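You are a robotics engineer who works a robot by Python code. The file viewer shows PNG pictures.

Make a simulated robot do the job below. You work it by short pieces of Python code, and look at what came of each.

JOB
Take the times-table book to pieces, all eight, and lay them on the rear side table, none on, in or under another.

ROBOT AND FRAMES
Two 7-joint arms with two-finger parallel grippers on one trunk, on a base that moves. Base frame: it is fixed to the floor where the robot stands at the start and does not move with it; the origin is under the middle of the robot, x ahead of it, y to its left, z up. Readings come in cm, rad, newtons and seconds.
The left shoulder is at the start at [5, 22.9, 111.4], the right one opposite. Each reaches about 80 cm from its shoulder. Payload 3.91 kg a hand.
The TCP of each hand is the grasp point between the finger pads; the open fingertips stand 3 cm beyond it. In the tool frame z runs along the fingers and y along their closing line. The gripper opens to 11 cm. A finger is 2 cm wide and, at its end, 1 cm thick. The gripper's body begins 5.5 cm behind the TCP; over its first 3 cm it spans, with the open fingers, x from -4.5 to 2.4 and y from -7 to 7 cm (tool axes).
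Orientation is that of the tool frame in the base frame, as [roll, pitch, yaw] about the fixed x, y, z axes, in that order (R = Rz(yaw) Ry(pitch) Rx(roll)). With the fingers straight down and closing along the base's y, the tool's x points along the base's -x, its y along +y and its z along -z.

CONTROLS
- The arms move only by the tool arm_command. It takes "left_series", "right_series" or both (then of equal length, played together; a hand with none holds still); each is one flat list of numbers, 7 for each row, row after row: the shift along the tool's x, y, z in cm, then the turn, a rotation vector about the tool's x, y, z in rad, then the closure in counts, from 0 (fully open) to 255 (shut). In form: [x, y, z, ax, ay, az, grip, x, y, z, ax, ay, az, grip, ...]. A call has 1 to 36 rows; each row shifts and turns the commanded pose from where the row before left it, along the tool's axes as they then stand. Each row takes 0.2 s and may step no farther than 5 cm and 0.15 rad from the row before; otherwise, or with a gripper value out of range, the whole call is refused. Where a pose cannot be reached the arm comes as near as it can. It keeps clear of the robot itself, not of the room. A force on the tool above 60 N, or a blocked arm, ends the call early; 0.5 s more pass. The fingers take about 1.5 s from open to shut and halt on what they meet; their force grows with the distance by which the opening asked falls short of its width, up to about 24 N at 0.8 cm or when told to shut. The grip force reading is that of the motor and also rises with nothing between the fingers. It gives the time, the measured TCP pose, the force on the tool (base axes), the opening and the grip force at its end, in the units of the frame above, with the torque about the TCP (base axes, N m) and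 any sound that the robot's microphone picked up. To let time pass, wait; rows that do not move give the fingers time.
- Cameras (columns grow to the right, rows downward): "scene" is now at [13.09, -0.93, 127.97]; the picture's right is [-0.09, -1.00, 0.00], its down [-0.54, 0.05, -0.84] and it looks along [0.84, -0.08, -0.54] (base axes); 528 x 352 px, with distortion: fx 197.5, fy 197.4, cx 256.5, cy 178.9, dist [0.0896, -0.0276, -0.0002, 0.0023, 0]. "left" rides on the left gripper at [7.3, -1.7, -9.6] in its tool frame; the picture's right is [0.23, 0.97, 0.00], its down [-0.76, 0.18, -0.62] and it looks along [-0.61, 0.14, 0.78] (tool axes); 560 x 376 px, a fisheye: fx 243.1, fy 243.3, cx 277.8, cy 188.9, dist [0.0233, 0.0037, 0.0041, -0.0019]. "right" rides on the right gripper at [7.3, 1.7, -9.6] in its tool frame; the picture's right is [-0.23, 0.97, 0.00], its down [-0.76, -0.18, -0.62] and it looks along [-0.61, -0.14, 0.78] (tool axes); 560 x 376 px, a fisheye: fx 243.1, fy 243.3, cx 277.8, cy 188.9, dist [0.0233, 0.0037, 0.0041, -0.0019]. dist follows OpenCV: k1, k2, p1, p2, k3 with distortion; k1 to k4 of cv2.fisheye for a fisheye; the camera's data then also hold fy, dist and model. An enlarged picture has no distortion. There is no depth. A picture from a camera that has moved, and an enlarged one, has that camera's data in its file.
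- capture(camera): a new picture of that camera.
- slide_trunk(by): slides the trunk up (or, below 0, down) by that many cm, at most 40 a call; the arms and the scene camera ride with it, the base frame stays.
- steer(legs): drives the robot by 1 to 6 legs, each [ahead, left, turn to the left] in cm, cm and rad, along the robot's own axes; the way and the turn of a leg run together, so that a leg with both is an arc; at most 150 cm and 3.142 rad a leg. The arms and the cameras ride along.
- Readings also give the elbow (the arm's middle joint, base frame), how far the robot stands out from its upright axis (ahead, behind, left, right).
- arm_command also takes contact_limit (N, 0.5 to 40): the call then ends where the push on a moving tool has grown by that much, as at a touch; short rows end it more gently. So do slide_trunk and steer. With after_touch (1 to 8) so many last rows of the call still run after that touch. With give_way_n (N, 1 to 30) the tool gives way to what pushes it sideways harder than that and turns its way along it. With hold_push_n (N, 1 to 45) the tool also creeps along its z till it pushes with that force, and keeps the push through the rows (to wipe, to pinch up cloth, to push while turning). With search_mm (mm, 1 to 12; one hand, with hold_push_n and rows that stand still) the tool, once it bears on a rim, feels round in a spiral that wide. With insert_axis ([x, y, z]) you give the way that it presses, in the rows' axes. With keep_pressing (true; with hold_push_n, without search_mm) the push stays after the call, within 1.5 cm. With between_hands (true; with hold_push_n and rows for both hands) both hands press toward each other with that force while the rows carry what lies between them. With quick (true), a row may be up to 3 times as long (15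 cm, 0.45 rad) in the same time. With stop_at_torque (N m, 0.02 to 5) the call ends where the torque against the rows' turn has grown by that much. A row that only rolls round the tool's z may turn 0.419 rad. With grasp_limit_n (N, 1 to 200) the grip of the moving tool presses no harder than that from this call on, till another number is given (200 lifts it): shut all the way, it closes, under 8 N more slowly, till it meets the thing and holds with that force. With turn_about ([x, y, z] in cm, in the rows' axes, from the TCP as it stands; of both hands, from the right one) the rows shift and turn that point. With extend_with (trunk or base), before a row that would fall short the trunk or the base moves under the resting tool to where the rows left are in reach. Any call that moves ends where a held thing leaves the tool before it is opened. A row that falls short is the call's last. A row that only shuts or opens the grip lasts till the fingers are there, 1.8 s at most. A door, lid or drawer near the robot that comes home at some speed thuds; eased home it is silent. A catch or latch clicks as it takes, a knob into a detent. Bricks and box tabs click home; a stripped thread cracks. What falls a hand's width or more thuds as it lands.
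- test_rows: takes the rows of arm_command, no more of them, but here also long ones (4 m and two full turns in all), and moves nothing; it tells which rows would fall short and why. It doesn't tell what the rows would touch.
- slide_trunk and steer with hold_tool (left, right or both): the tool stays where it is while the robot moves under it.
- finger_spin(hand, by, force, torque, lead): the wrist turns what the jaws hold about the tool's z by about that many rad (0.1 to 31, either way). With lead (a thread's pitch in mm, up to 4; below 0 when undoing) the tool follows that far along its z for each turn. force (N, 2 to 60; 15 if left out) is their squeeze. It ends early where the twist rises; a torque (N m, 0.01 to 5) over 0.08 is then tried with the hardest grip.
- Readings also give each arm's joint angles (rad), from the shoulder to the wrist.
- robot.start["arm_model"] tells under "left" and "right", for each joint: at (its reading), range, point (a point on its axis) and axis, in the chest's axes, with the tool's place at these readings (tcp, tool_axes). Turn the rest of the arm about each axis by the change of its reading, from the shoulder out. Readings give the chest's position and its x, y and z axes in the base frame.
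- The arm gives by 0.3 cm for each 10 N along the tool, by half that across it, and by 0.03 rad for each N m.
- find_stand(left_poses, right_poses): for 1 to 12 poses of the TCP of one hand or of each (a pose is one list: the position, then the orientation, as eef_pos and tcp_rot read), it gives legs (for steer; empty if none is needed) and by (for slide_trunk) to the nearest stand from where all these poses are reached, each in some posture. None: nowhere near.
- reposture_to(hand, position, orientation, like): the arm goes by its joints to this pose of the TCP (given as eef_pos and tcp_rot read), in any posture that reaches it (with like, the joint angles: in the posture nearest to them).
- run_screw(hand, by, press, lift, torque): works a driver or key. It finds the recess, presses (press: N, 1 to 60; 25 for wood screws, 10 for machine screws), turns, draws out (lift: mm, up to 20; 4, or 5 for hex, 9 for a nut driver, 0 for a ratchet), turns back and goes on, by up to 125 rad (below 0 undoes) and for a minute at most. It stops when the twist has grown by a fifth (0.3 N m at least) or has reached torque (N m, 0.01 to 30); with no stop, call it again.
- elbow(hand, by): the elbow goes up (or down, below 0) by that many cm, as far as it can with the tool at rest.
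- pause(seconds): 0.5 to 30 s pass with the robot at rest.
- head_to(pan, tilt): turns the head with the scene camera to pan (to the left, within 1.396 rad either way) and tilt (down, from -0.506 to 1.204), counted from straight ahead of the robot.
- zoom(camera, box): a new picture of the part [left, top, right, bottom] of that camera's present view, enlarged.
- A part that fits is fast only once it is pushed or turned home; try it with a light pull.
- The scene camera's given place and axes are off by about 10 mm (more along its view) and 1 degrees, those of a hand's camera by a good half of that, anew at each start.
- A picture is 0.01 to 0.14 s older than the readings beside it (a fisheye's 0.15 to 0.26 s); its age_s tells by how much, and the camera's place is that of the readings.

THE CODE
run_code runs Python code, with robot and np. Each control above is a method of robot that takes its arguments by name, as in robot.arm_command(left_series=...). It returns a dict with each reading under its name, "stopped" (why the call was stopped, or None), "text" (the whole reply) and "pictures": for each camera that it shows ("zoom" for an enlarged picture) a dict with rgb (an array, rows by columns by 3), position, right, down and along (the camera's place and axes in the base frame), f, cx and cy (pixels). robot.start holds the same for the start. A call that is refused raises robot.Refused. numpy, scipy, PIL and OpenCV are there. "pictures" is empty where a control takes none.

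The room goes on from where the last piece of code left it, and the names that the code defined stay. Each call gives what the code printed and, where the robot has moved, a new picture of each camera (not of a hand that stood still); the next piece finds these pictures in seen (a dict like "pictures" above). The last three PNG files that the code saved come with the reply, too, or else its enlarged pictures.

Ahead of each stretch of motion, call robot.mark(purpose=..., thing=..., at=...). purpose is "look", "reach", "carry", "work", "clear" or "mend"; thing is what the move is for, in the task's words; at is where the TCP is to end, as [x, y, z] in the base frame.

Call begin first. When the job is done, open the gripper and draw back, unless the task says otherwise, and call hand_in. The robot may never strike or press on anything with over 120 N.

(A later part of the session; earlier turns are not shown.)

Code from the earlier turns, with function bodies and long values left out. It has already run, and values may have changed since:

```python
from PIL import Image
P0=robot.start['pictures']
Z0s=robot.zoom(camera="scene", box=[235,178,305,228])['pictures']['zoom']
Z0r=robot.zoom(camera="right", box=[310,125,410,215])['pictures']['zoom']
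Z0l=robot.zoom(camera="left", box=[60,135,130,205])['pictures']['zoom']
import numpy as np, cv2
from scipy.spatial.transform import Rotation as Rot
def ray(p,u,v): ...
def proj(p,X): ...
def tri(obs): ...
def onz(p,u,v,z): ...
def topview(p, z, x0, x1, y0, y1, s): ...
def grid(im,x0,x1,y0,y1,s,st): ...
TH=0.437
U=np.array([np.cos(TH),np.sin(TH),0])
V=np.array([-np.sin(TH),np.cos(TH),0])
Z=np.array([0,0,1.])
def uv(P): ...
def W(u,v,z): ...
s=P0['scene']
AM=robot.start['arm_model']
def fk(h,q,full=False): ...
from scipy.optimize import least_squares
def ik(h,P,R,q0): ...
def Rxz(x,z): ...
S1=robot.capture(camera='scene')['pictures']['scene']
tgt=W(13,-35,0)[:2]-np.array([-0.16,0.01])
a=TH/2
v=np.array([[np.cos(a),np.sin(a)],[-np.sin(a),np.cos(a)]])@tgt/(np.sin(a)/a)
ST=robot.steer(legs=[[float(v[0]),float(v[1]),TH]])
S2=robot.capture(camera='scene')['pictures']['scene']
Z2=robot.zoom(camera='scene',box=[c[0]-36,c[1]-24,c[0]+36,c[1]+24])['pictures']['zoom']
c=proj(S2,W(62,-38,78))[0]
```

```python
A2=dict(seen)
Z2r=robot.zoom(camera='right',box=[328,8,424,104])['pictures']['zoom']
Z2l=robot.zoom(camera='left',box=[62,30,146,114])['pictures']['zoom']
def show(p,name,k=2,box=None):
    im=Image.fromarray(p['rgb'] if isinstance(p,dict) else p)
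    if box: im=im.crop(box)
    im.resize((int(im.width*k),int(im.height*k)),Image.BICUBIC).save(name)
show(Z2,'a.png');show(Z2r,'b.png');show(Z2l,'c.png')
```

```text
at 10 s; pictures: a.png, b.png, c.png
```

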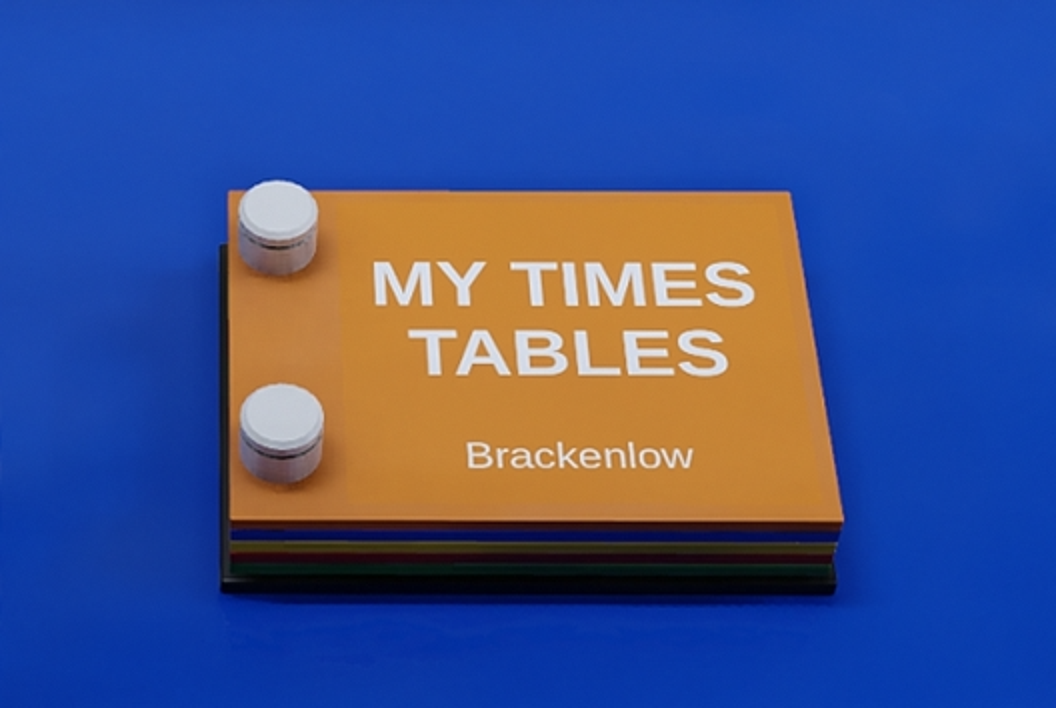

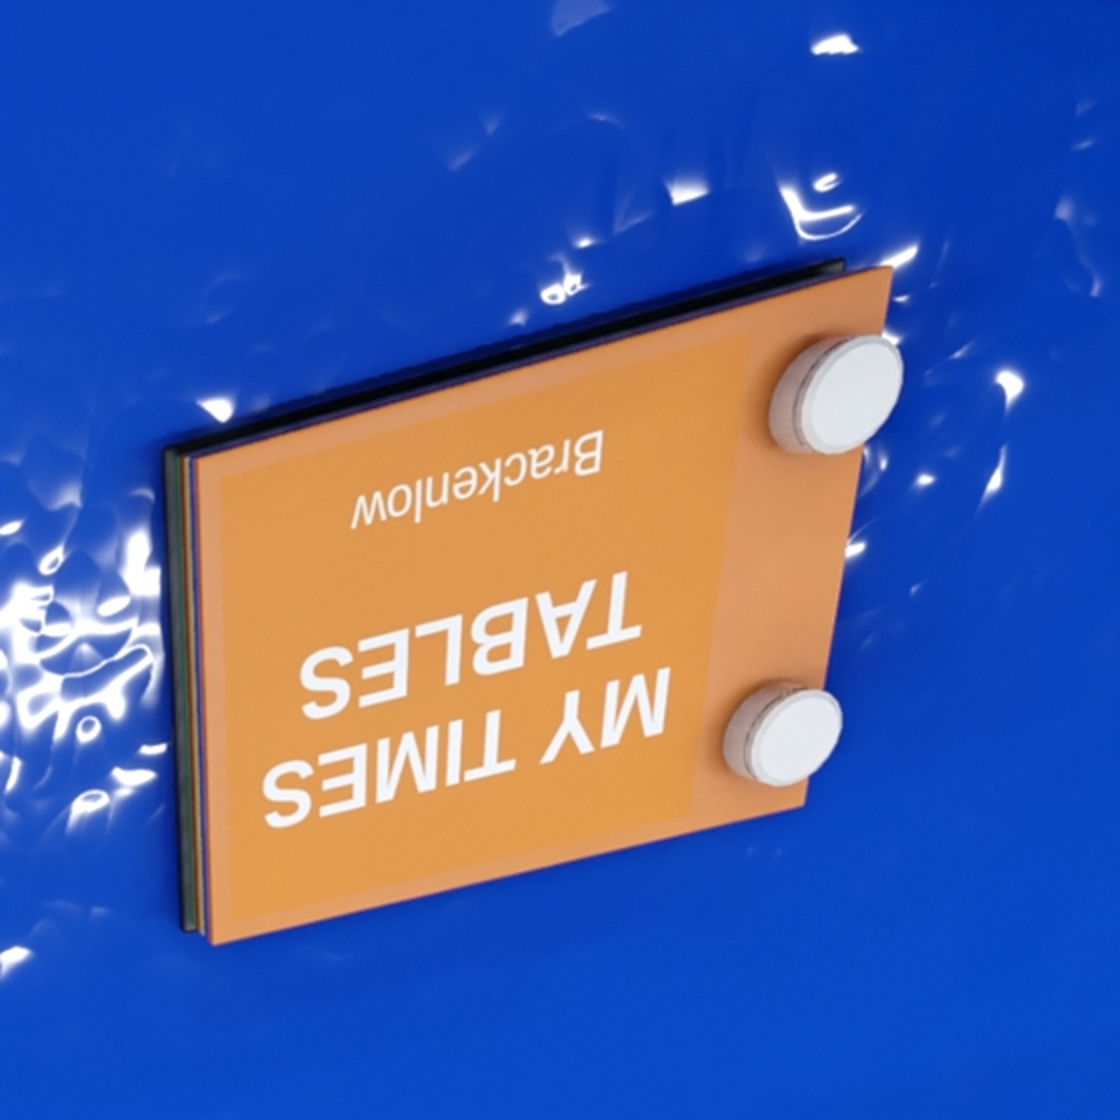

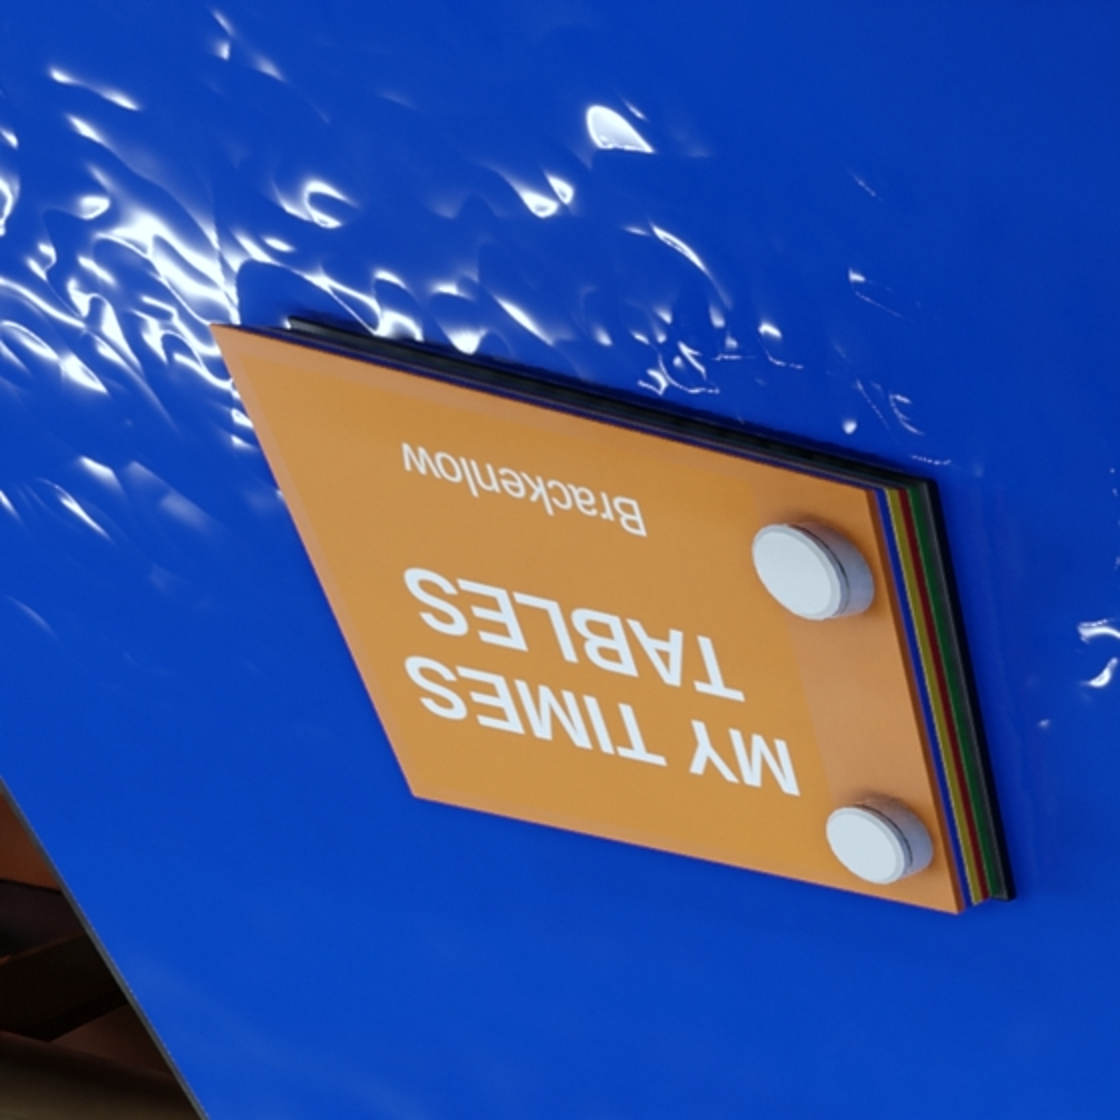

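```python
OBS=[]
def add(cam,p,k,**pts):
    for n,(u,v) in pts.items(): OBS.append((cam,p,n,(u+.5)/k-.5,(v+.5)/k-.5))
add('scene',Z2,2,fl=(228,190),fr=(790,192),nr=(844,521),nl=(230,519),kf=(278,208),kn=(282,414),bnl=(221,592),bnr=(836,594))
add('right',Z2r,2,nr=(198,458),nl=(893,266),fl=(804,806),fr=(214,946),kn=(854,393),kf=(797,737))
add('left',Z2l,2,nr=(209,323),nl=(866,490),fl=(957,914),fr=(413,796),kn=(794,573),kf=(864,845),bnl=(937,481),bfl=(1016,897))
add('scene',Z0s,1,fl=(125,152),nl=(208,245),nr=(394,170),fr=(305,88))
add('right',Z0r,1,nr=(91,321),fr=(191,448))
add('left',Z0l,1,nr=(137,284),nl=(397,228),kn=(381,285))
def corr(p,e):
    Rm=np.stack([p['right'],p['down'],p['along']],1);R2=Rm@Rot.from_rotvec(e[3:]).as_matrix()
    q=dict(p);q['position']=p['position']+Rm@e[:3];q['right'],q['down'],q['along']=R2.T;return q
CI={'scene':0,'right':1,'left':2}
def model(x):
    cu,cv,z,a,w,l,kv,ku,kh,H,m=x
    c,s=np.cos(a),np.sin(a)
    def P(du,dv,dz): return W(cu+c*du-s*dv,cv+s*du+c*dv,z+dz)
    return dict(fl=P(w/2,l/2,0),fr=P(w/2,-l/2,0),nl=P(-w/2,l/2,0),nr=P(-w/2,-l/2,0),kn=P(-ku,l/2-kv,kh),kf=P(ku,l/2-kv,kh),bnl=P(-w/2-m,l/2+m,-H),bfl=P(w/2+m,l/2+m,-H),bnr=P(-w/2-m,-l/2-m,-H))
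def fit(extra=None):
    pics=list({id(o[1]):1 for o in OBS})
    def f(x):
        M=model(x[:11]);E=x[11:29].reshape(3,6);D=x[29:].reshape(-1,6);r=[]
        for cam,p,n,u,v in OBS: r+=list((proj(corr(p,E[CI[cam]]+D[pics.index(id(p))]),M[n])[0]-[u,v])/0.8)
        r+=list((E/np.array([[.7,.7,1,.012,.012,.012],[.4,.4,.5,.007,.007,.007],[.4,.4,.5,.007,.007,.007]])).ravel())
        r+=list((D/np.array([.06,.06,.06,.002,.002,.002])).ravel())
        if extra: r+=list(extra(x))
        return np.array(r)
    o=least_squares(f,np.r_[62.7,-42,78,0,9,12,1.2,2.7,1.3,2.5,.2,np.zeros(18+6*len(pics))])
    sd=np.sqrt(np.diag(np.linalg.inv(o.jac.T@o.jac)))
    print('cu cv z a w l kv ku kh H m');print(o.x[:11]);print(sd[:11]);print(o.x[11:29].reshape(3,6));print('cost',o.cost,np.abs(o.fun).max())
    return o.x
X=fit()
for n,p in model(X[:11]).items(): print(n,uv(p))
```

```text
cu cv z a w l kv ku kh H m
[ 62.434 -41.311  77.182  -0.004   8.926  12.409   1.049   2.79    1.335   2.364   0.183]
[0.209 0.266 0.368 0.004 0.054 0.075 0.017 0.021 0.028 0.043 0.018]
[[-0.517  0.114 -0.575 -0.009 -0.001 -0.001]
 [-0.509  0.157  0.153  0.003 -0.003 -0.007]
 [ 0.338  0.339  0.006  0.004  0.     0.008]]
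cost 17.375967138591502 1.947651400188839
fl [ 66.923 -35.126  77.182]
fr [ 66.871 -47.534  77.182]
nl [ 57.998 -35.088  77.182]
nr [ 57.945 -47.497  77.182]
kn [ 59.666 -36.144  78.517]
kf [ 65.246 -36.167  78.517]
bnl [ 57.815 -34.904  74.818]
bfl [ 67.107 -34.943  74.818]
bnr [ 57.762 -47.679  74.818]
at 10 s; pictures: none, as the robot has not moved
```

```python
k=robot.zoom(camera='left',box=[106,44,138,76])['pictures']['zoom']
FL=robot.zoom(camera='left',box=[120,100,200,180])['pictures']['zoom']
FR=robot.zoom(camera='left',box=[335,140,415,220])['pictures']['zoom']
```

```text
at 10 s; pictures: 024_zoom.png, 025_zoom.png, 026_zoom.png
```

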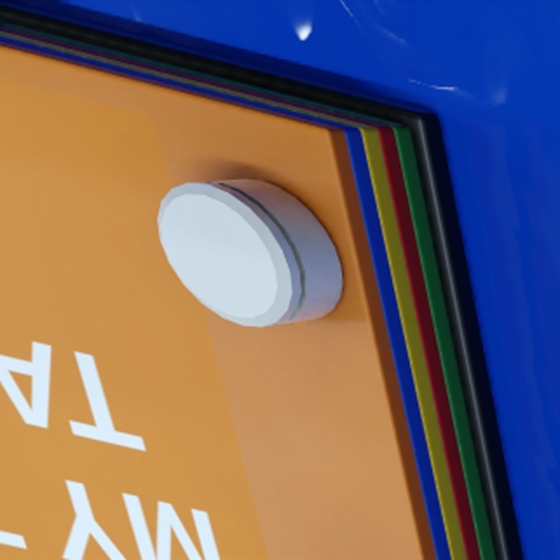

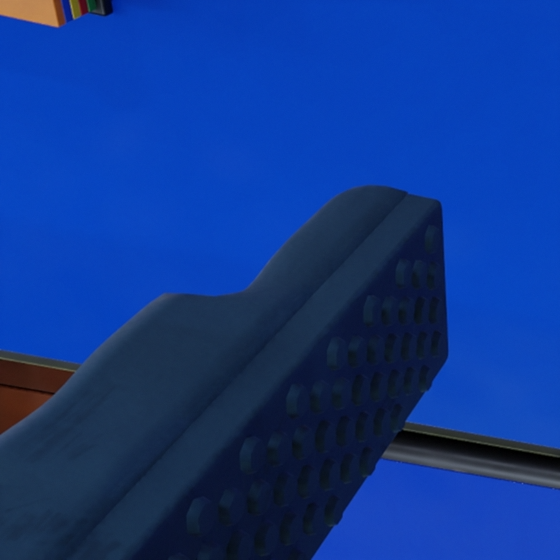

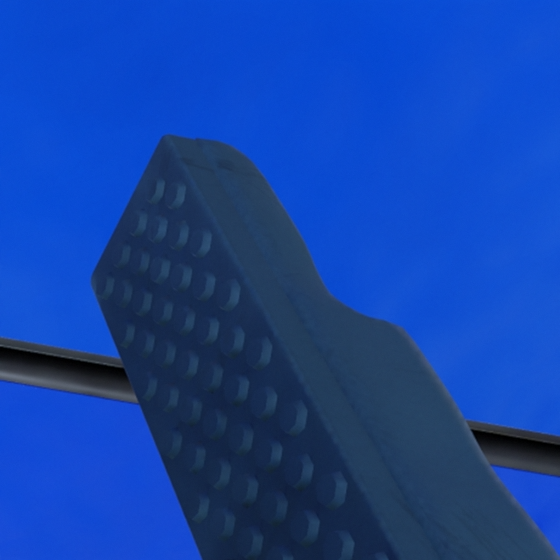

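```python
Bm=np.stack([U,V,Z],1)
def pose(h,st=None):
    st=st or ST
    return Bm.T@np.array(st[h+'_eef_pos'],float), Bm.T@Rot.from_euler('xyz',st[h+'_tcp_rot']).as_matrix()
def G(w): return float(np.clip(255*(1-w/11),0,255))
def rows_of(p0,R0,ps,Rs,gs):
    out=[]
    for p,R,g in zip(ps,Rs,gs):
        out+=list(R0.T@(p-p0))+list(Rot.from_matrix(R0.T@R).as_rotvec())+[g];p0,R0=p,R
    return [float(a) for a in out]
def ease(n,a=0.25):
    t=(np.arange(n)+.5)/n;v=np.minimum(1,np.minimum(t,1-t)/a);s=np.cumsum(v);return s/s[-1]
def bez(C,s):
    C=np.array(C,float);t=np.linspace(0,1,400);P=np.repeat(C[None],400,0)
    while P.shape[1]>1: P=P[:,:-1]*(1-t)[:,None,None]+P[:,1:]*t[:,None,None]
    P=P[:,0];L=np.r_[0,np.cumsum(np.linalg.norm(np.diff(P,axis=0),axis=1))]+1e-9*t
    return np.stack([np.interp(s*L[-1],L,P[:,i]) for i in range(3)],1)
def plan(h,ctrl,R1,g,n,start=None):
    p0,R0=start or pose(h);s=ease(n)
    ps=bez([p0]+list(ctrl),s);rv=Rot.from_matrix(R0.T@R1).as_rotvec()
    Rs=[R0@Rot.from_rotvec(rv*a).as_matrix() for a in s]
    return rows_of(p0,R0,ps,Rs,[g]*n)
def rep(st=None):
    st=st or ST
    print('t',st['time'],'stopped',st['stopped'],[l for l in st['text'].split('\n') if 'sound' in l or 'heard' in l])
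    for h in ('left','right'):
        p,R=pose(h,st);print(h,p,'x',R[:,0],'z',R[:,2],'F',Bm.T@st[h+'_wrist_force'],'T',Bm.T@st[h+'_wrist_torque'],'w',st[h+'_grip_width'],st[h+'_gripper_force'])
def cmd(**k):
    global ST
    ST=robot.arm_command(**k);rep();return ST
RD=Rxz((-1,0,0),(0,0,-1))
th=np.radians(60);RH=Rxz((0,1,0),(0,np.sin(th),-np.cos(th)))
rep()
Lr=plan('left',[(59.67,-33,97),(59.67,-36.15,84)],RD,G(3.0),19)
Rr=plan('right',[(62.43,-55,90),(62.43,-43.8,81.3)],RH,G(4.4),19)
t=robot.test_rows(left_series=Lr+[0,0,3.6,0,0,0,G(3)],right_series=Rr+list(RH.T@[0,0,-1.8])+[0,0,0,G(4.4)]);print(t['text'])
ch=uv(ST['chest position'])
q,e=ik('right',np.array((62.43,-43.8,79.5))-ch,RH,np.array(AM['right']['at']));print(q,e);print(fk('right',q,True)[2]+ch)
```

```text
t 10.0 stopped None []
left [ 59.422 -11.135 104.45 ] x [-1.     0.004  0.   ] z [-0.    -0.001 -1.   ] F [-0.713 -0.108 -0.6  ] T [ 0.005 -0.013  0.02 ] w 11.01 0.0
right [ 62.41  -58.114 107.84 ] x [-1.     0.006  0.   ] z [ 0.     0.001 -1.   ] F [-0.187  0.308  0.5  ] T [ 0.019 -0.031  0.03 ] w 10.97 0.1
every row is in reach
[ 0.827  0.667 -1.105  1.348 -1.067  0.983 -1.407] 0.0008052059449625958
[[ 17.641 -50.973 111.4  ]
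 [ 17.641 -57.413 111.4  ]
 [ 23.021 -63.17  106.453]
 [ 36.988 -75.187  94.823]
 [ 45.683 -71.44   92.258]
 [ 62.428 -60.256  88.998]
 [ 62.428 -55.492  86.249]]
at 10 s; pictures: scene
```

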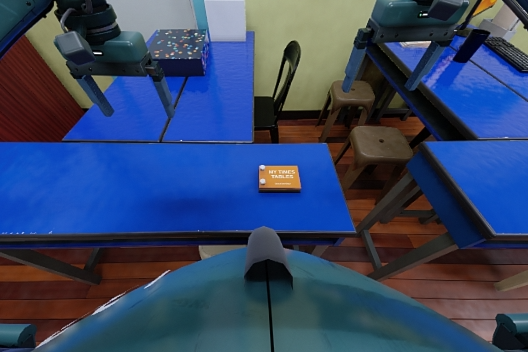

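```python
robot.mark(purpose="reach", thing="near cap of the times-table book", at=list(W(59.67,-36.15,84)))
cmd(left_series=Lr,right_series=Rr)
print(ST['text'])
def zoomat(cam,P,half,pic=None):
    pic=pic or robot.capture(camera=cam)['pictures'][cam]
    c=proj(corr(pic,X[11:29].reshape(3,6)[CI[cam]]),W(*P))[0];H,Wd=pic['rgb'].shape[:2]
    hw=half*1.5 if cam=='scene' else half
    x=np.clip(c[0],hw,Wd-hw);y=np.clip(c[1],half,H-half)
    return robot.zoom(camera=cam,box=[float(x-hw),float(y-half),float(x+hw),float(y+half)])['pictures']['zoom']
Z3s=zoomat('scene',(62,-43,84),50)
Z3l=zoomat('left',(62,-38,78),90)
Z3r=zoomat('right',(62.4,-37,78),90)
```

```text
t 14.1 stopped None []
left [ 59.741 -36.206  83.97 ] x [-1.     0.004  0.002] z [-0.002  0.002 -1.   ] F [ 0.091 -0.042  0.4  ] T [0.004 0.031 0.   ] w 2.95 0.0
right [ 62.337 -43.975  81.37 ] x [0.    0.499 0.866] z [ 0.004  0.866 -0.499] F [ 0.32 -0.26  0.7 ] T [0.012 0.05  0.   ] w 4.47 0.1
time: 14.1
left_eef_pos: [69.45, -7.52, 83.97]
left_tcp_rot: [3.14, -0.002, -2.709]
left_wrist_force: [0.1, 0.0, 0.4]
left_wrist_torque: [-0.01, 0.03, 0.0]
left_grip_width: 2.95
left_gripper_force: 0.0
left_joint angles: [1.393, 0.173, -1.595, 1.4, -1.735, 1.489, -1.906]
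left_elbow: [47.64, 12.84, 105.82]
right_eef_pos: [75.09, -13.46, 81.37]
right_tcp_rot: [3.138, -1.048, 2.007]
right_wrist_force: [0.4, -0.1, 0.7]
right_wrist_torque: [-0.01, 0.05, 0.0]
right_grip_width: 4.47
right_gripper_force: 0.1
right_joint angles: [0.976, 0.717, -1.304, 1.395, -0.918, 0.899, -1.421]
right_elbow: [66.83, -53.25, 97.94]
left joints allow a turn about the tool's z of: [1.047, -5.236]
right joints allow a turn about the tool's z of: [5.236, -1.571]
trunk travel left (down, up): [-33.4, 16.9]
robot x, y, heading: [26.46, -26.08, 0.431]
stands out: [55.4, 29.5, 32.0, 48.7]
chest position: [26.1, -25.95, 111.38]
chest axes: [[0.9086, 0.4176, 0.0], [-0.4176, 0.9086, -0.0001], [-0.0001, 0.0001, 1.0]]
head pan, tilt: [0.002, 0.899]
at 14 s; pictures: scene, right, left, 031_zoom.png, 033_zoom.png, 035_zoom.png
```

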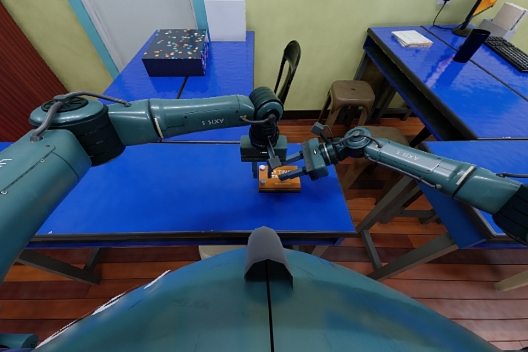

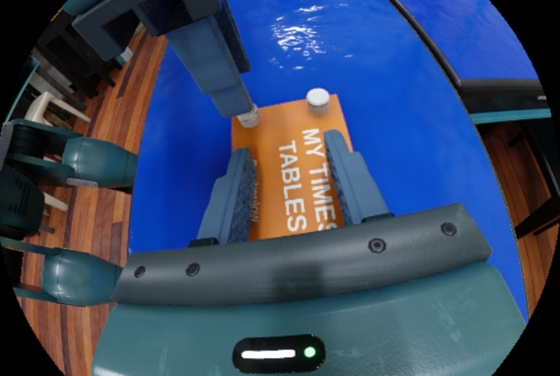

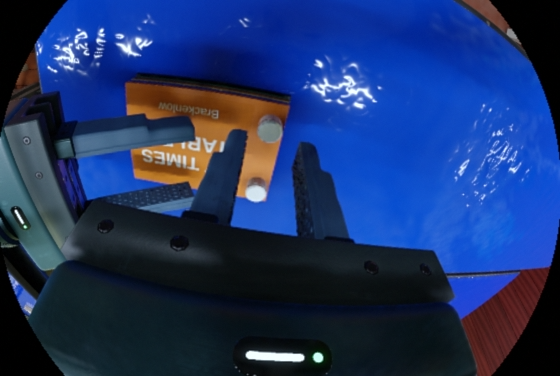

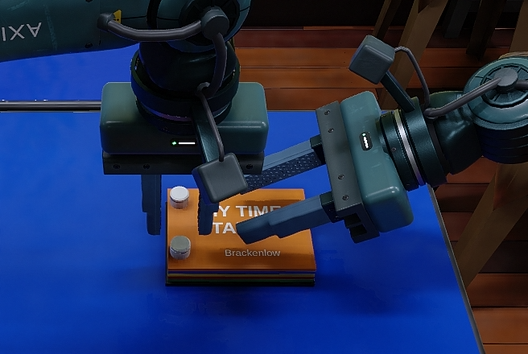

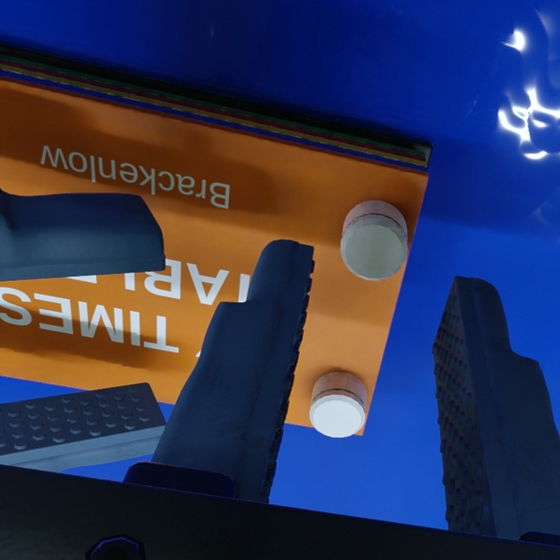

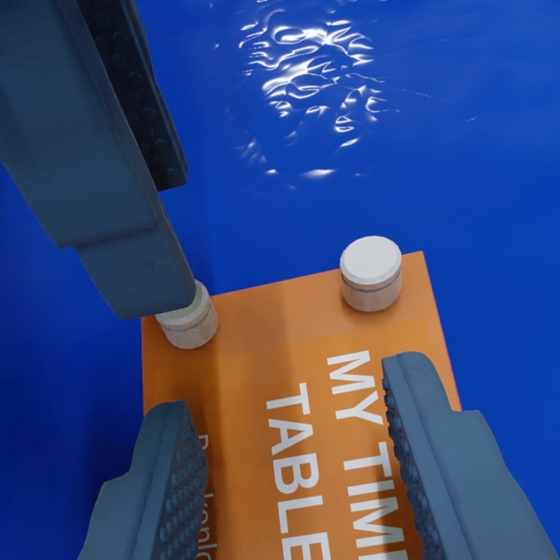

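```python
add('left',Z3l,1,nl=(428,175),fl=(362.5,435.5),kn=(374.5,251),kf=(336.5,416.5),bnl=(432,145))
add('right',Z3r,1,fl=(423,251),kf=(371,257.5))
add('scene',Z3s,1,fl=(168,189),fr=(303.5,189.5),nr=(316,269.5),nl=(167.5,269))
X=fit()
for n,p in model(X[:11]).items(): print(n,uv(p))
E=X[11:29].reshape(3,6)
def tips(h,st=None):
    st=st or ST;p,R=pose(h,st);w=st[h+'_grip_width']
    return np.array([W(*(p+R@[sx,sy*w/2,3])) for sy in (-1,1) for sx in (1,-1)])
print(proj(corr(Z3l,E[2]),tips('left')));print(proj(corr(Z3l,E[2]),tips('right')))
print(proj(corr(Z3r,E[1]),tips('left')));print(proj(corr(Z3r,E[1]),tips('right')))
def over(p,cam,pts,name,k=2):
    im=np.array(Image.fromarray(p['rgb']).resize((p['rgb'].shape[1]*k,p['rgb'].shape[0]*k),Image.BICUBIC))
    for u,v in proj(corr(p,E[CI[cam]]),pts): cv2.circle(im,(int((u+.5)*k),int((v+.5)*k)),3,(255,0,0),-1)
    Image.fromarray(im).save(name)
pp=np.r_[tips('left'),tips('right'),list(model(X[:11]).values())]
over(Z3l,'left',pp,'a.png');over(Z3r,'right',pp,'b.png')
```

```text
cu cv z a w l kv ku kh H m
[ 62.443 -41.327  77.207  -0.004   8.983  12.49    1.051   2.8     1.341   2.361   0.173]
[0.125 0.127 0.186 0.003 0.029 0.038 0.013 0.013 0.021 0.038 0.014]
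[[-0.508  0.028 -0.988 -0.009 -0.002 -0.003]
 [-0.574  0.347 -0.053  0.005 -0.003 -0.008]
 [ 0.639  0.423 -0.078  0.007 -0.001  0.006]]
cost 27.597218502890286 2.0918014985762667
fl [ 66.956 -35.098  77.207]
fr [ 66.912 -47.588  77.207]
nl [ 57.974 -35.066  77.207]
nr [ 57.93  -47.556  77.207]
kn [ 59.661 -36.123  78.549]
kf [ 65.262 -36.143  78.549]
bnl [ 57.801 -34.892  74.847]
bfl [ 67.13  -34.925  74.847]
bnr [ 57.756 -47.729  74.847]
[[312.196 243.866]
 [299.898 323.067]
 [446.159 271.562]
 [423.615 346.472]]
[[161.165 267.842]
 [138.82  227.051]
 [160.967 419.811]
 [141.936 374.804]]
[[115.994 294.949]
 [193.437 277.225]
 [114.367 207.214]
 [186.458 189.185]]
[[179.854 398.676]
 [204.206 468.928]
 [375.546 358.843]
 [384.893 435.434]]
at 14 s; pictures: a.png, b.png
```

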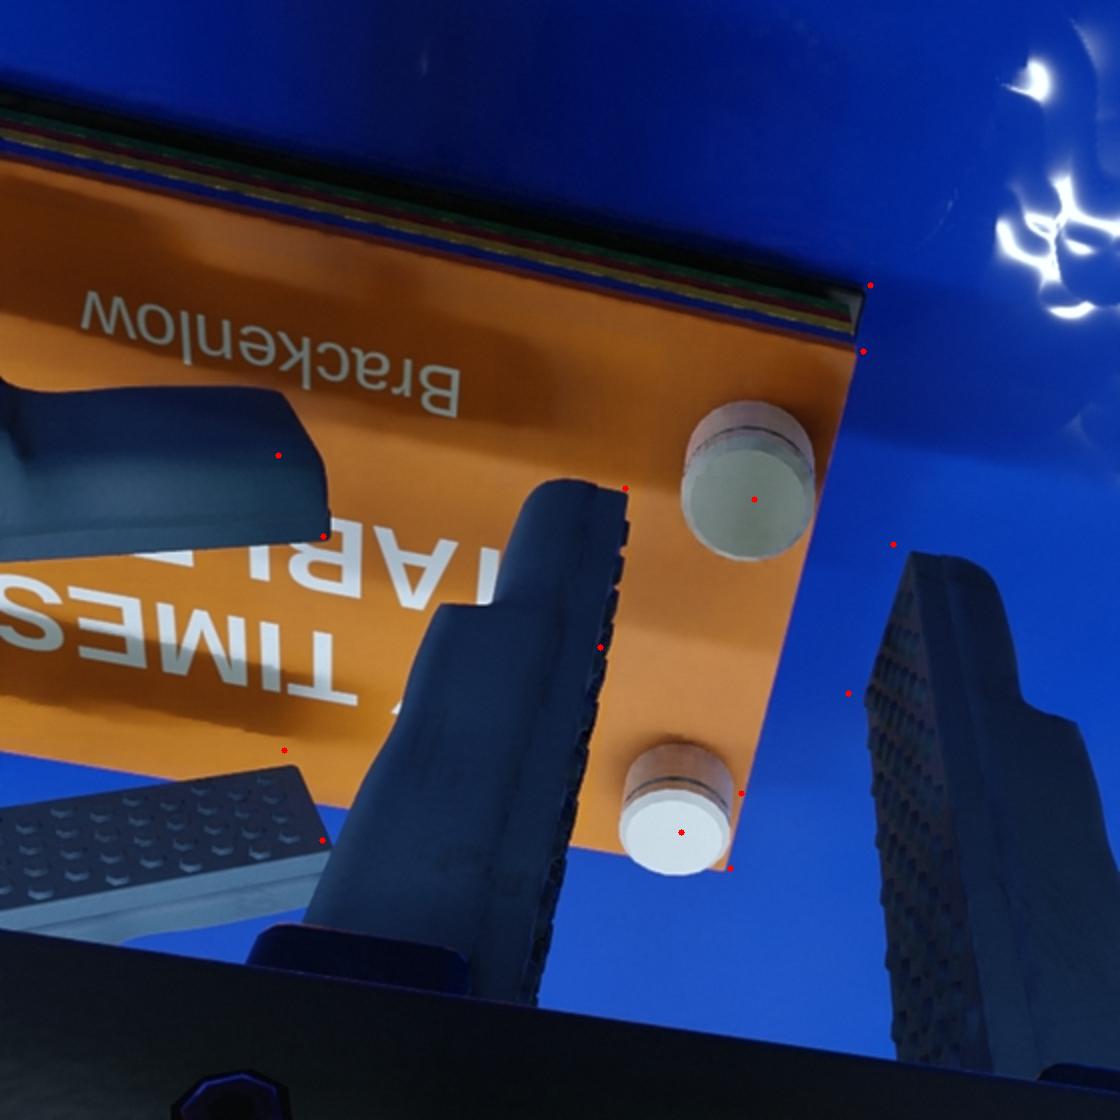

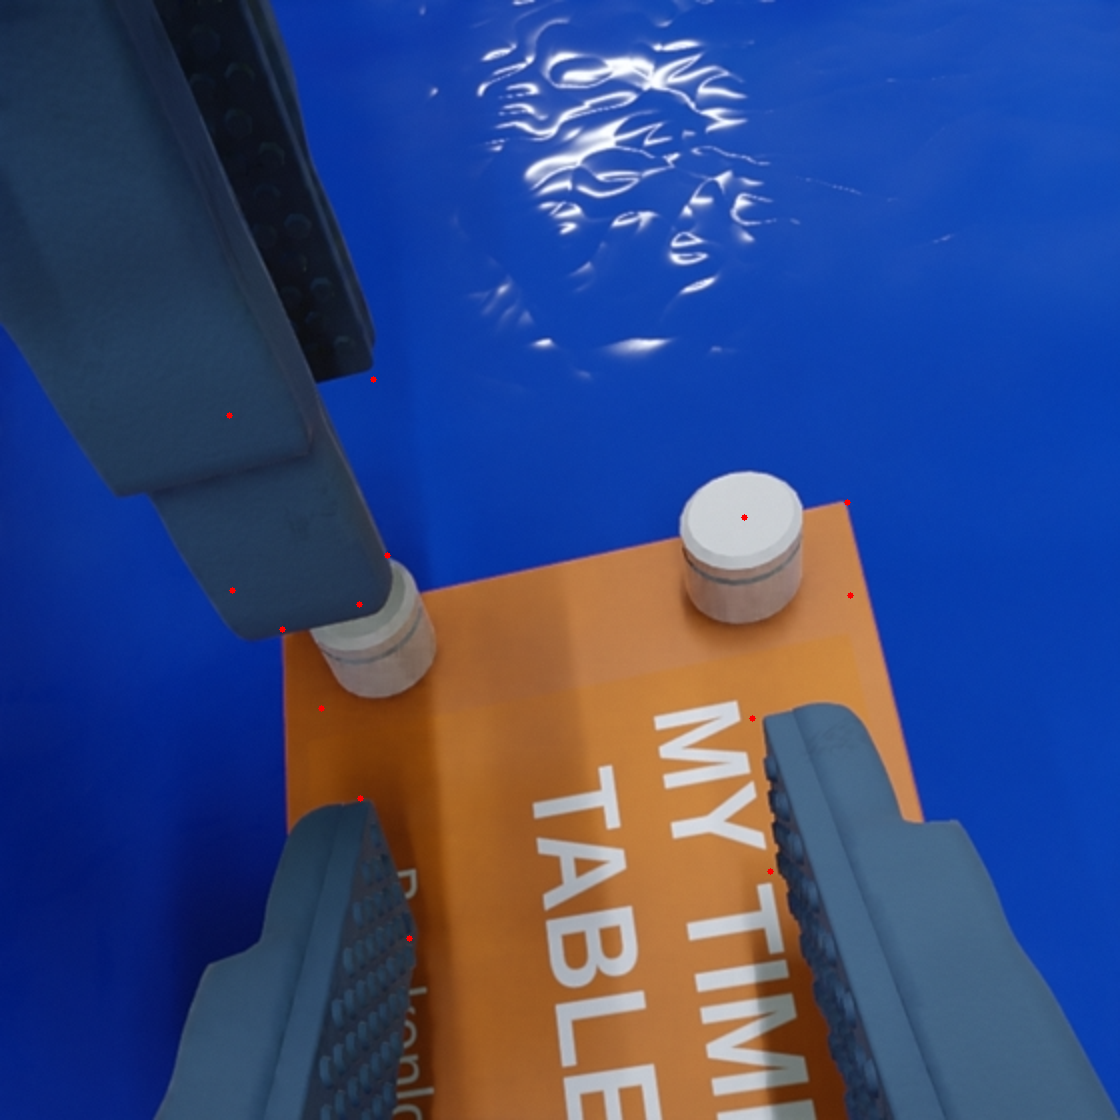

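```python
robot.mark(purpose="work", thing="times-table book (hold it down)", at=list(W(62.44,-43.6,79.6)))
Rr=plan('right',[(62.44,-43.6,80.1)],RH,G(4.4),3)
cmd(right_series=Rr)
ax=[float(a) for a in RH.T@[0,0,-1]]
cmd(right_series=[0,0,0,0,0,0,G(4.4)]*3,hold_push_n=25,insert_axis=ax,keep_pressing=True)
print(ST['text'])
```

```text
t 15.2 stopped None []
left [ 59.749 -36.188  83.98 ] x [-1.     0.004  0.002] z [-0.002  0.002 -1.   ] F [ 0.616  0.374 -1.   ] T [-0.013 -0.005  0.01 ] w 2.95 0.1
right [ 62.589 -43.53   79.97 ] x [-0.004  0.5    0.866] z [-0.004  0.866 -0.5  ] F [ 0.235 -0.441 -0.4  ] T [ 0.001 -0.045  0.   ] w 4.47 0.2
t 16.1 stopped None []
left [ 59.683 -36.047  84.01 ] x [-1.     0.004  0.   ] z [ 0.     0.002 -1.   ] F [-0.042 -0.091 -0.9  ] T [-0.013 -0.005  0.04 ] w 2.95 0.1
right [ 62.825 -43.497  79.6  ] x [-0.006  0.479  0.878] z [ 0.     0.878 -0.479] F [ 0.108 -0.713 20.8  ] T [ 0.46   0.182 -0.02 ] w 4.47 0.0
time: 16.1
left_eef_pos: [69.33, -7.4, 84.01]
left_tcp_rot: [3.14, 0.0, -2.709]
left_wrist_force: [0.0, -0.1, -0.9]
left_mean force: [-0.15, 0.12, 0.08]
left_wrist_torque: [-0.01, -0.01, 0.04]
left_grip_width: 2.95
left_gripper_force: 0.1
left_joint angles: [1.391, 0.175, -1.597, 1.4, -1.737, 1.485, -1.906]
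left_elbow: [47.64, 12.84, 105.82]
right_eef_pos: [75.33, -12.82, 79.6]
right_tcp_rot: [3.13, -1.071, 2.021]
right_wrist_force: [0.4, -0.6, 20.8]
right_mean force: [0.27, -0.5, 11.24]
right_still pressing with: 25
right_wrist_torque: [0.34, 0.36, -0.02]
right_grip_width: 4.47
right_gripper_force: 0.0
right_joint angles: [0.937, 0.668, -1.285, 1.314, -0.895, 0.918, -1.497]
right_elbow: [66.73, -52.18, 96.62]
right joints allow a turn about the tool's z of: [5.236, -1.571]
trunk travel left (down, up): [-33.4, 16.9]
robot x, y, heading: [26.46, -26.08, 0.431]
stands out: [55.8, 29.5, 32.1, 47.5]
chest position: [26.17, -26.16, 111.4]
chest axes: [[0.9086, 0.4176, 0.0016], [-0.4176, 0.9086, -0.0002], [-0.0015, -0.0005, 1.0]]
head pan, tilt: [0.002, 0.899]
at 16 s; pictures: scene, right
```

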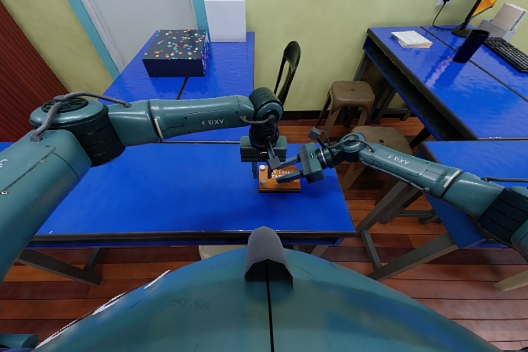

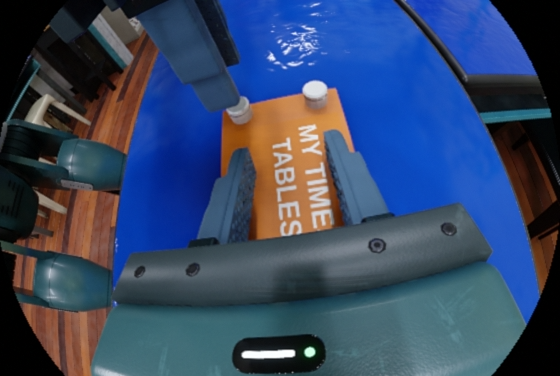

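```python
X=fit(lambda x:[(x[2]-77.31)/0.05]);E=X[11:29].reshape(3,6)
Z4l=zoomat('left',(62,-37,78),60)
Z4r=zoomat('right',(62.4,-37,78),70)
pp=np.r_[tips('left'),tips('right'),list(model(X[:11]).values())]
over(Z4l,'left',pp,'a.png');over(Z4r,'right',pp,'b.png')
for n,p in model(X[:11]).items(): print(n,uv(p))
```

```text
cu cv z a w l kv ku kh H m
[ 62.404 -41.36   77.303  -0.004   8.983  12.489   1.051   2.801   1.34    2.36    0.173]
[0.101 0.111 0.048 0.003 0.029 0.038 0.013 0.013 0.021 0.038 0.014]
[[-0.491  0.014 -1.067 -0.008 -0.001 -0.002]
 [-0.622  0.352 -0.155  0.004 -0.004 -0.008]
 [ 0.616  0.447 -0.176  0.006 -0.001  0.006]]
cost 27.738285307867987 2.052058565450139
fl [ 66.92  -35.133  77.303]
fr [ 66.871 -47.622  77.303]
nl [ 57.937 -35.098  77.303]
nr [ 57.888 -47.587  77.303]
kn [ 59.624 -36.156  78.644]
kf [ 65.225 -36.178  78.644]
bnl [ 57.765 -34.925  74.943]
bfl [ 67.093 -34.961  74.943]
bnr [ 57.714 -47.759  74.943]
at 16 s; pictures: a.png, b.png
```

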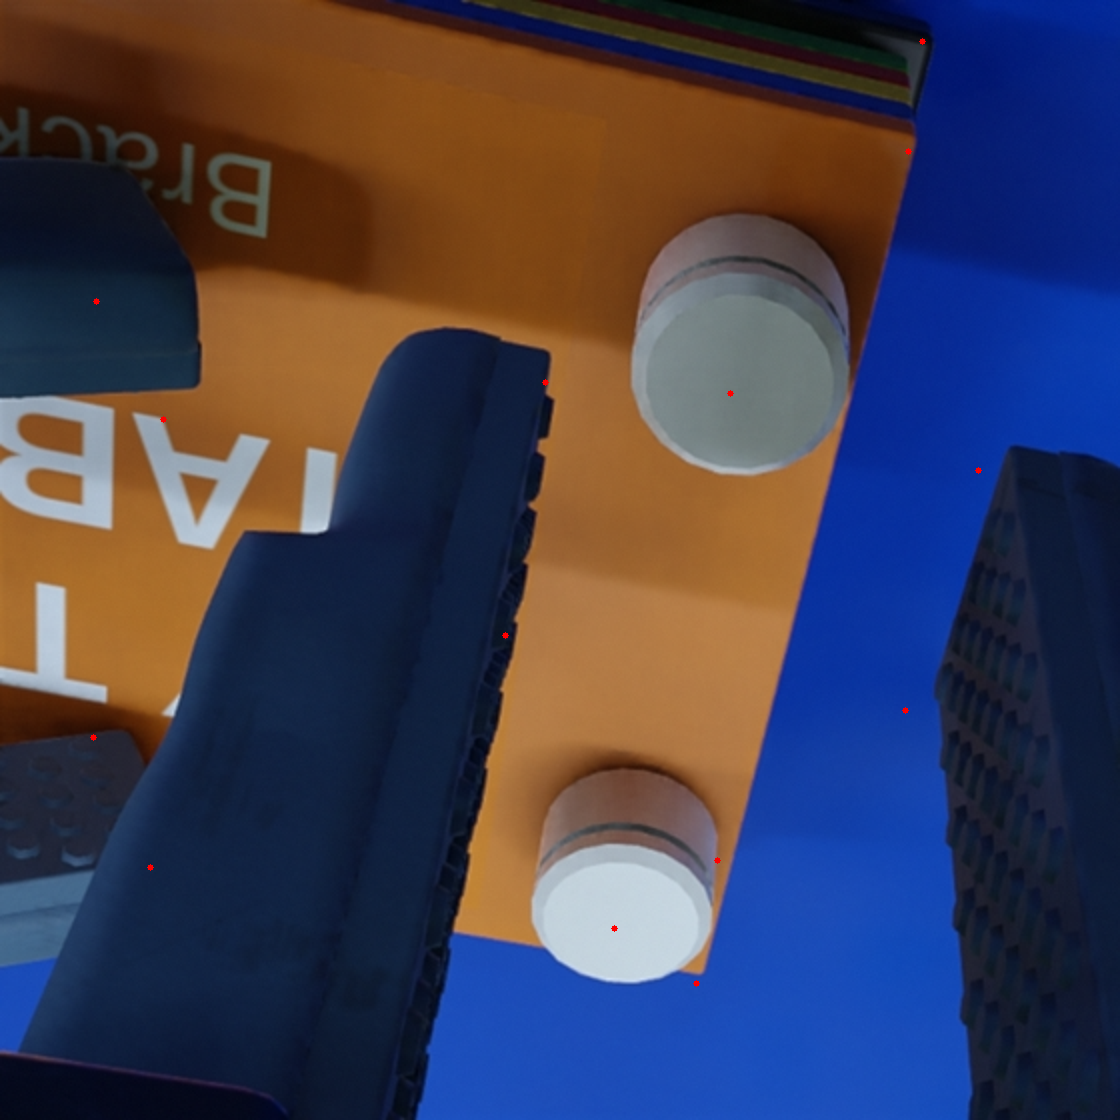

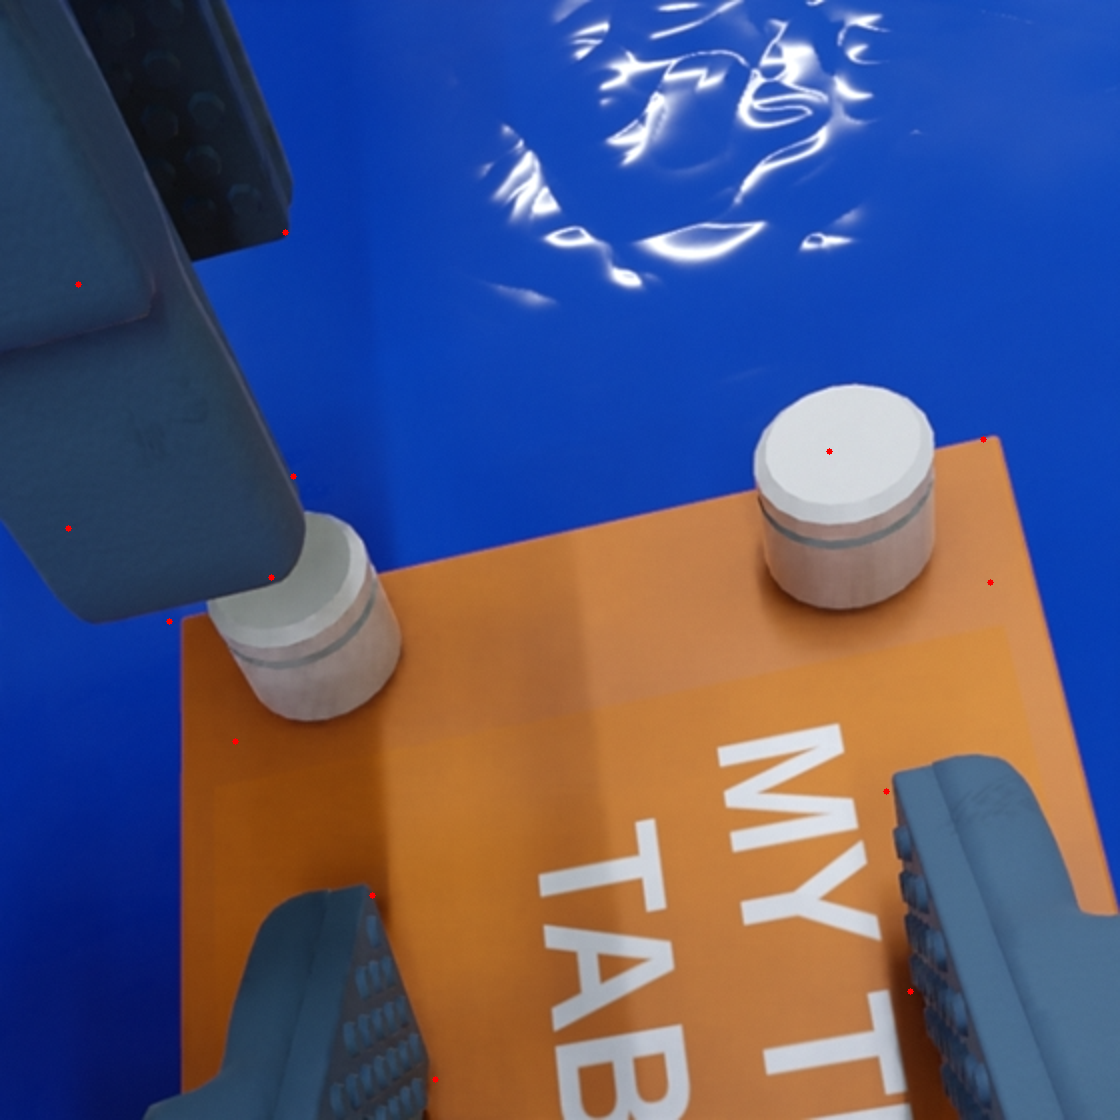

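```python
robot.mark(purpose="reach", thing="near cap of the times-table book", at=list(W(59.66,-36.15,80.5)))
s=np.diff(np.r_[0,ease(5)])*3.5
rows=sum([[0,0,float(d),0,0,0,G(3)] for d in s],[])+[0,0,0,0,0,0,255]
cmd(left_series=rows)
robot.mark(purpose="work", thing="near cap of the times-table book", at=list(W(59.66,-36.15,81.7)))
cmd(left_series=[0,0,-0.2,0,0,0,255]*6,contact_limit=16)
print(ST['text'])
Z5r=zoomat('right',(60.4,-36,78),50)
Z5s=zoomat('scene',(60,-38,78),25)
```

```text
t 17.9 stopped None []
left [ 59.534 -36.319  80.71 ] x [-1.    -0.001 -0.001] z [ 0.001  0.002 -1.   ] F [-0.986 -3.292 -0.1  ] T [0.022 0.001 0.02 ] w 1.61 23.7
right [ 62.83 -43.51  79.57] x [-0.006  0.474  0.881] z [-0.002  0.881 -0.474] F [-0.562 -0.731 23.7  ] T [ 0.54   0.211 -0.01 ] w 4.47 0.1
t 20.0 stopped None ['heard: pop']
left [ 59.715 -36.238  81.72 ] x [-1.    -0.001 -0.001] z [ 0.001  0.004 -1.   ] F [-0.345 -0.501 -0.5  ] T [-0.005  0.013  0.02 ] w 1.59 24.2
right [ 62.834 -43.501  79.57 ] x [-0.006  0.474  0.881] z [-0.002  0.881 -0.474] F [ 0.441  0.235 24.   ] T [ 0.522  0.22  -0.01 ] w 4.47 0.1
time: 20.0
left_eef_pos: [69.44, -7.56, 81.72]
left_tcp_rot: [3.138, 0.001, -2.704]
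left_wrist_force: [-0.1, -0.6, -0.5]
left_wrist_torque: [-0.01, 0.01, 0.02]
left_grip_width: 1.59
left_gripper_force: 24.2
left_joint angles: [1.356, 0.164, -1.621, 1.372, -1.765, 1.449, -1.906]
left_elbow: [47.19, 12.23, 104.73]
right_eef_pos: [75.34, -12.82, 79.57]
right_tcp_rot: [3.132, -1.077, 2.021]
right_wrist_force: [0.3, 0.4, 24.0]
right_still pressing with: 25
right_wrist_torque: [0.38, 0.42, -0.01]
right_grip_width: 4.47
right_gripper_force: 0.1
right_joint angles: [0.932, 0.667, -1.278, 1.307, -0.888, 0.922, -1.506]
right_elbow: [66.44, -52.18, 96.38]
left joints allow a turn about the tool's z of: [1.047, -5.236]
trunk travel left (down, up): [-33.4, 16.9]
robot x, y, heading: [26.46, -26.08, 0.431]
stands out: [55.8, 29.5, 31.9, 47.5]
chest position: [26.14, -26.17, 111.37]
chest axes: [[0.9086, 0.4176, 0.0019], [-0.4176, 0.9086, -0.0002], [-0.0019, -0.0006, 1.0]]
head pan, tilt: [0.002, 0.899]
heard: pop
at 20 s; pictures: scene, left, 047_zoom.png, 049_zoom.png
```

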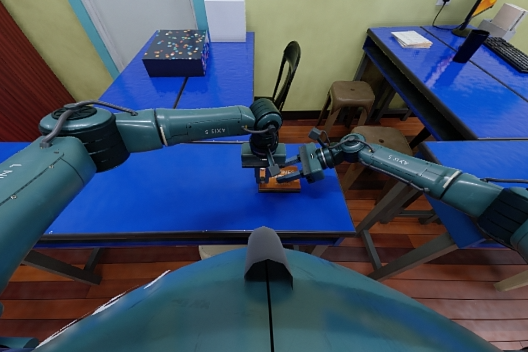

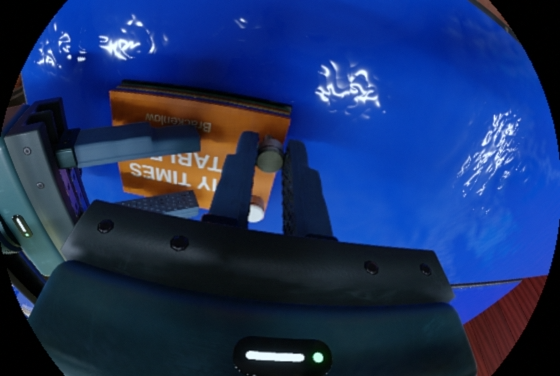

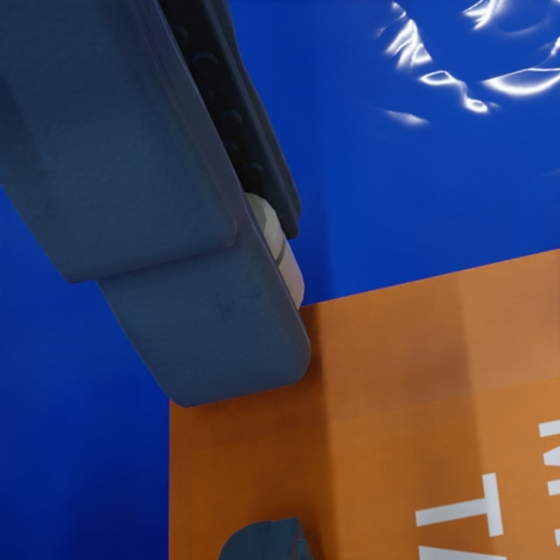

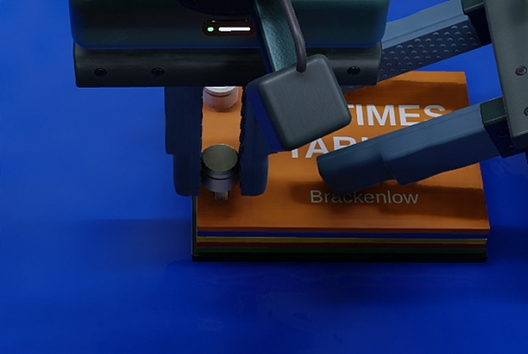

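```python
robot.mark(purpose="carry", thing="near cap of the times-table book", at=list(W(52.3,-35.5,78.2)))
cmd(left_series=sum([[0,0,-d,0,0,0,255] for d in (0.6,1.0,0.7)],[]))
Z5r=zoomat('right',(60.4,-36,79),50)
Z5s=zoomat('scene',(60,-36.5,79),14)
```

```text
t 21.0 stopped None []
left [ 59.629 -36.209  83.9  ] x [-1.    -0.001 -0.001] z [ 0.001  0.004 -1.   ] F [ 0.006 -0.224  0.   ] T [-0.028  0.035 -0.02 ] w 1.59 23.6
right [ 62.825 -43.497  79.57 ] x [-0.006  0.474  0.881] z [-0.002  0.881 -0.474] F [-0.26 -0.32 24.  ] T [ 0.51  0.17 -0.01] w 4.47 0.0
at 21 s; pictures: scene, left, 053_zoom.png, 055_zoom.png
```

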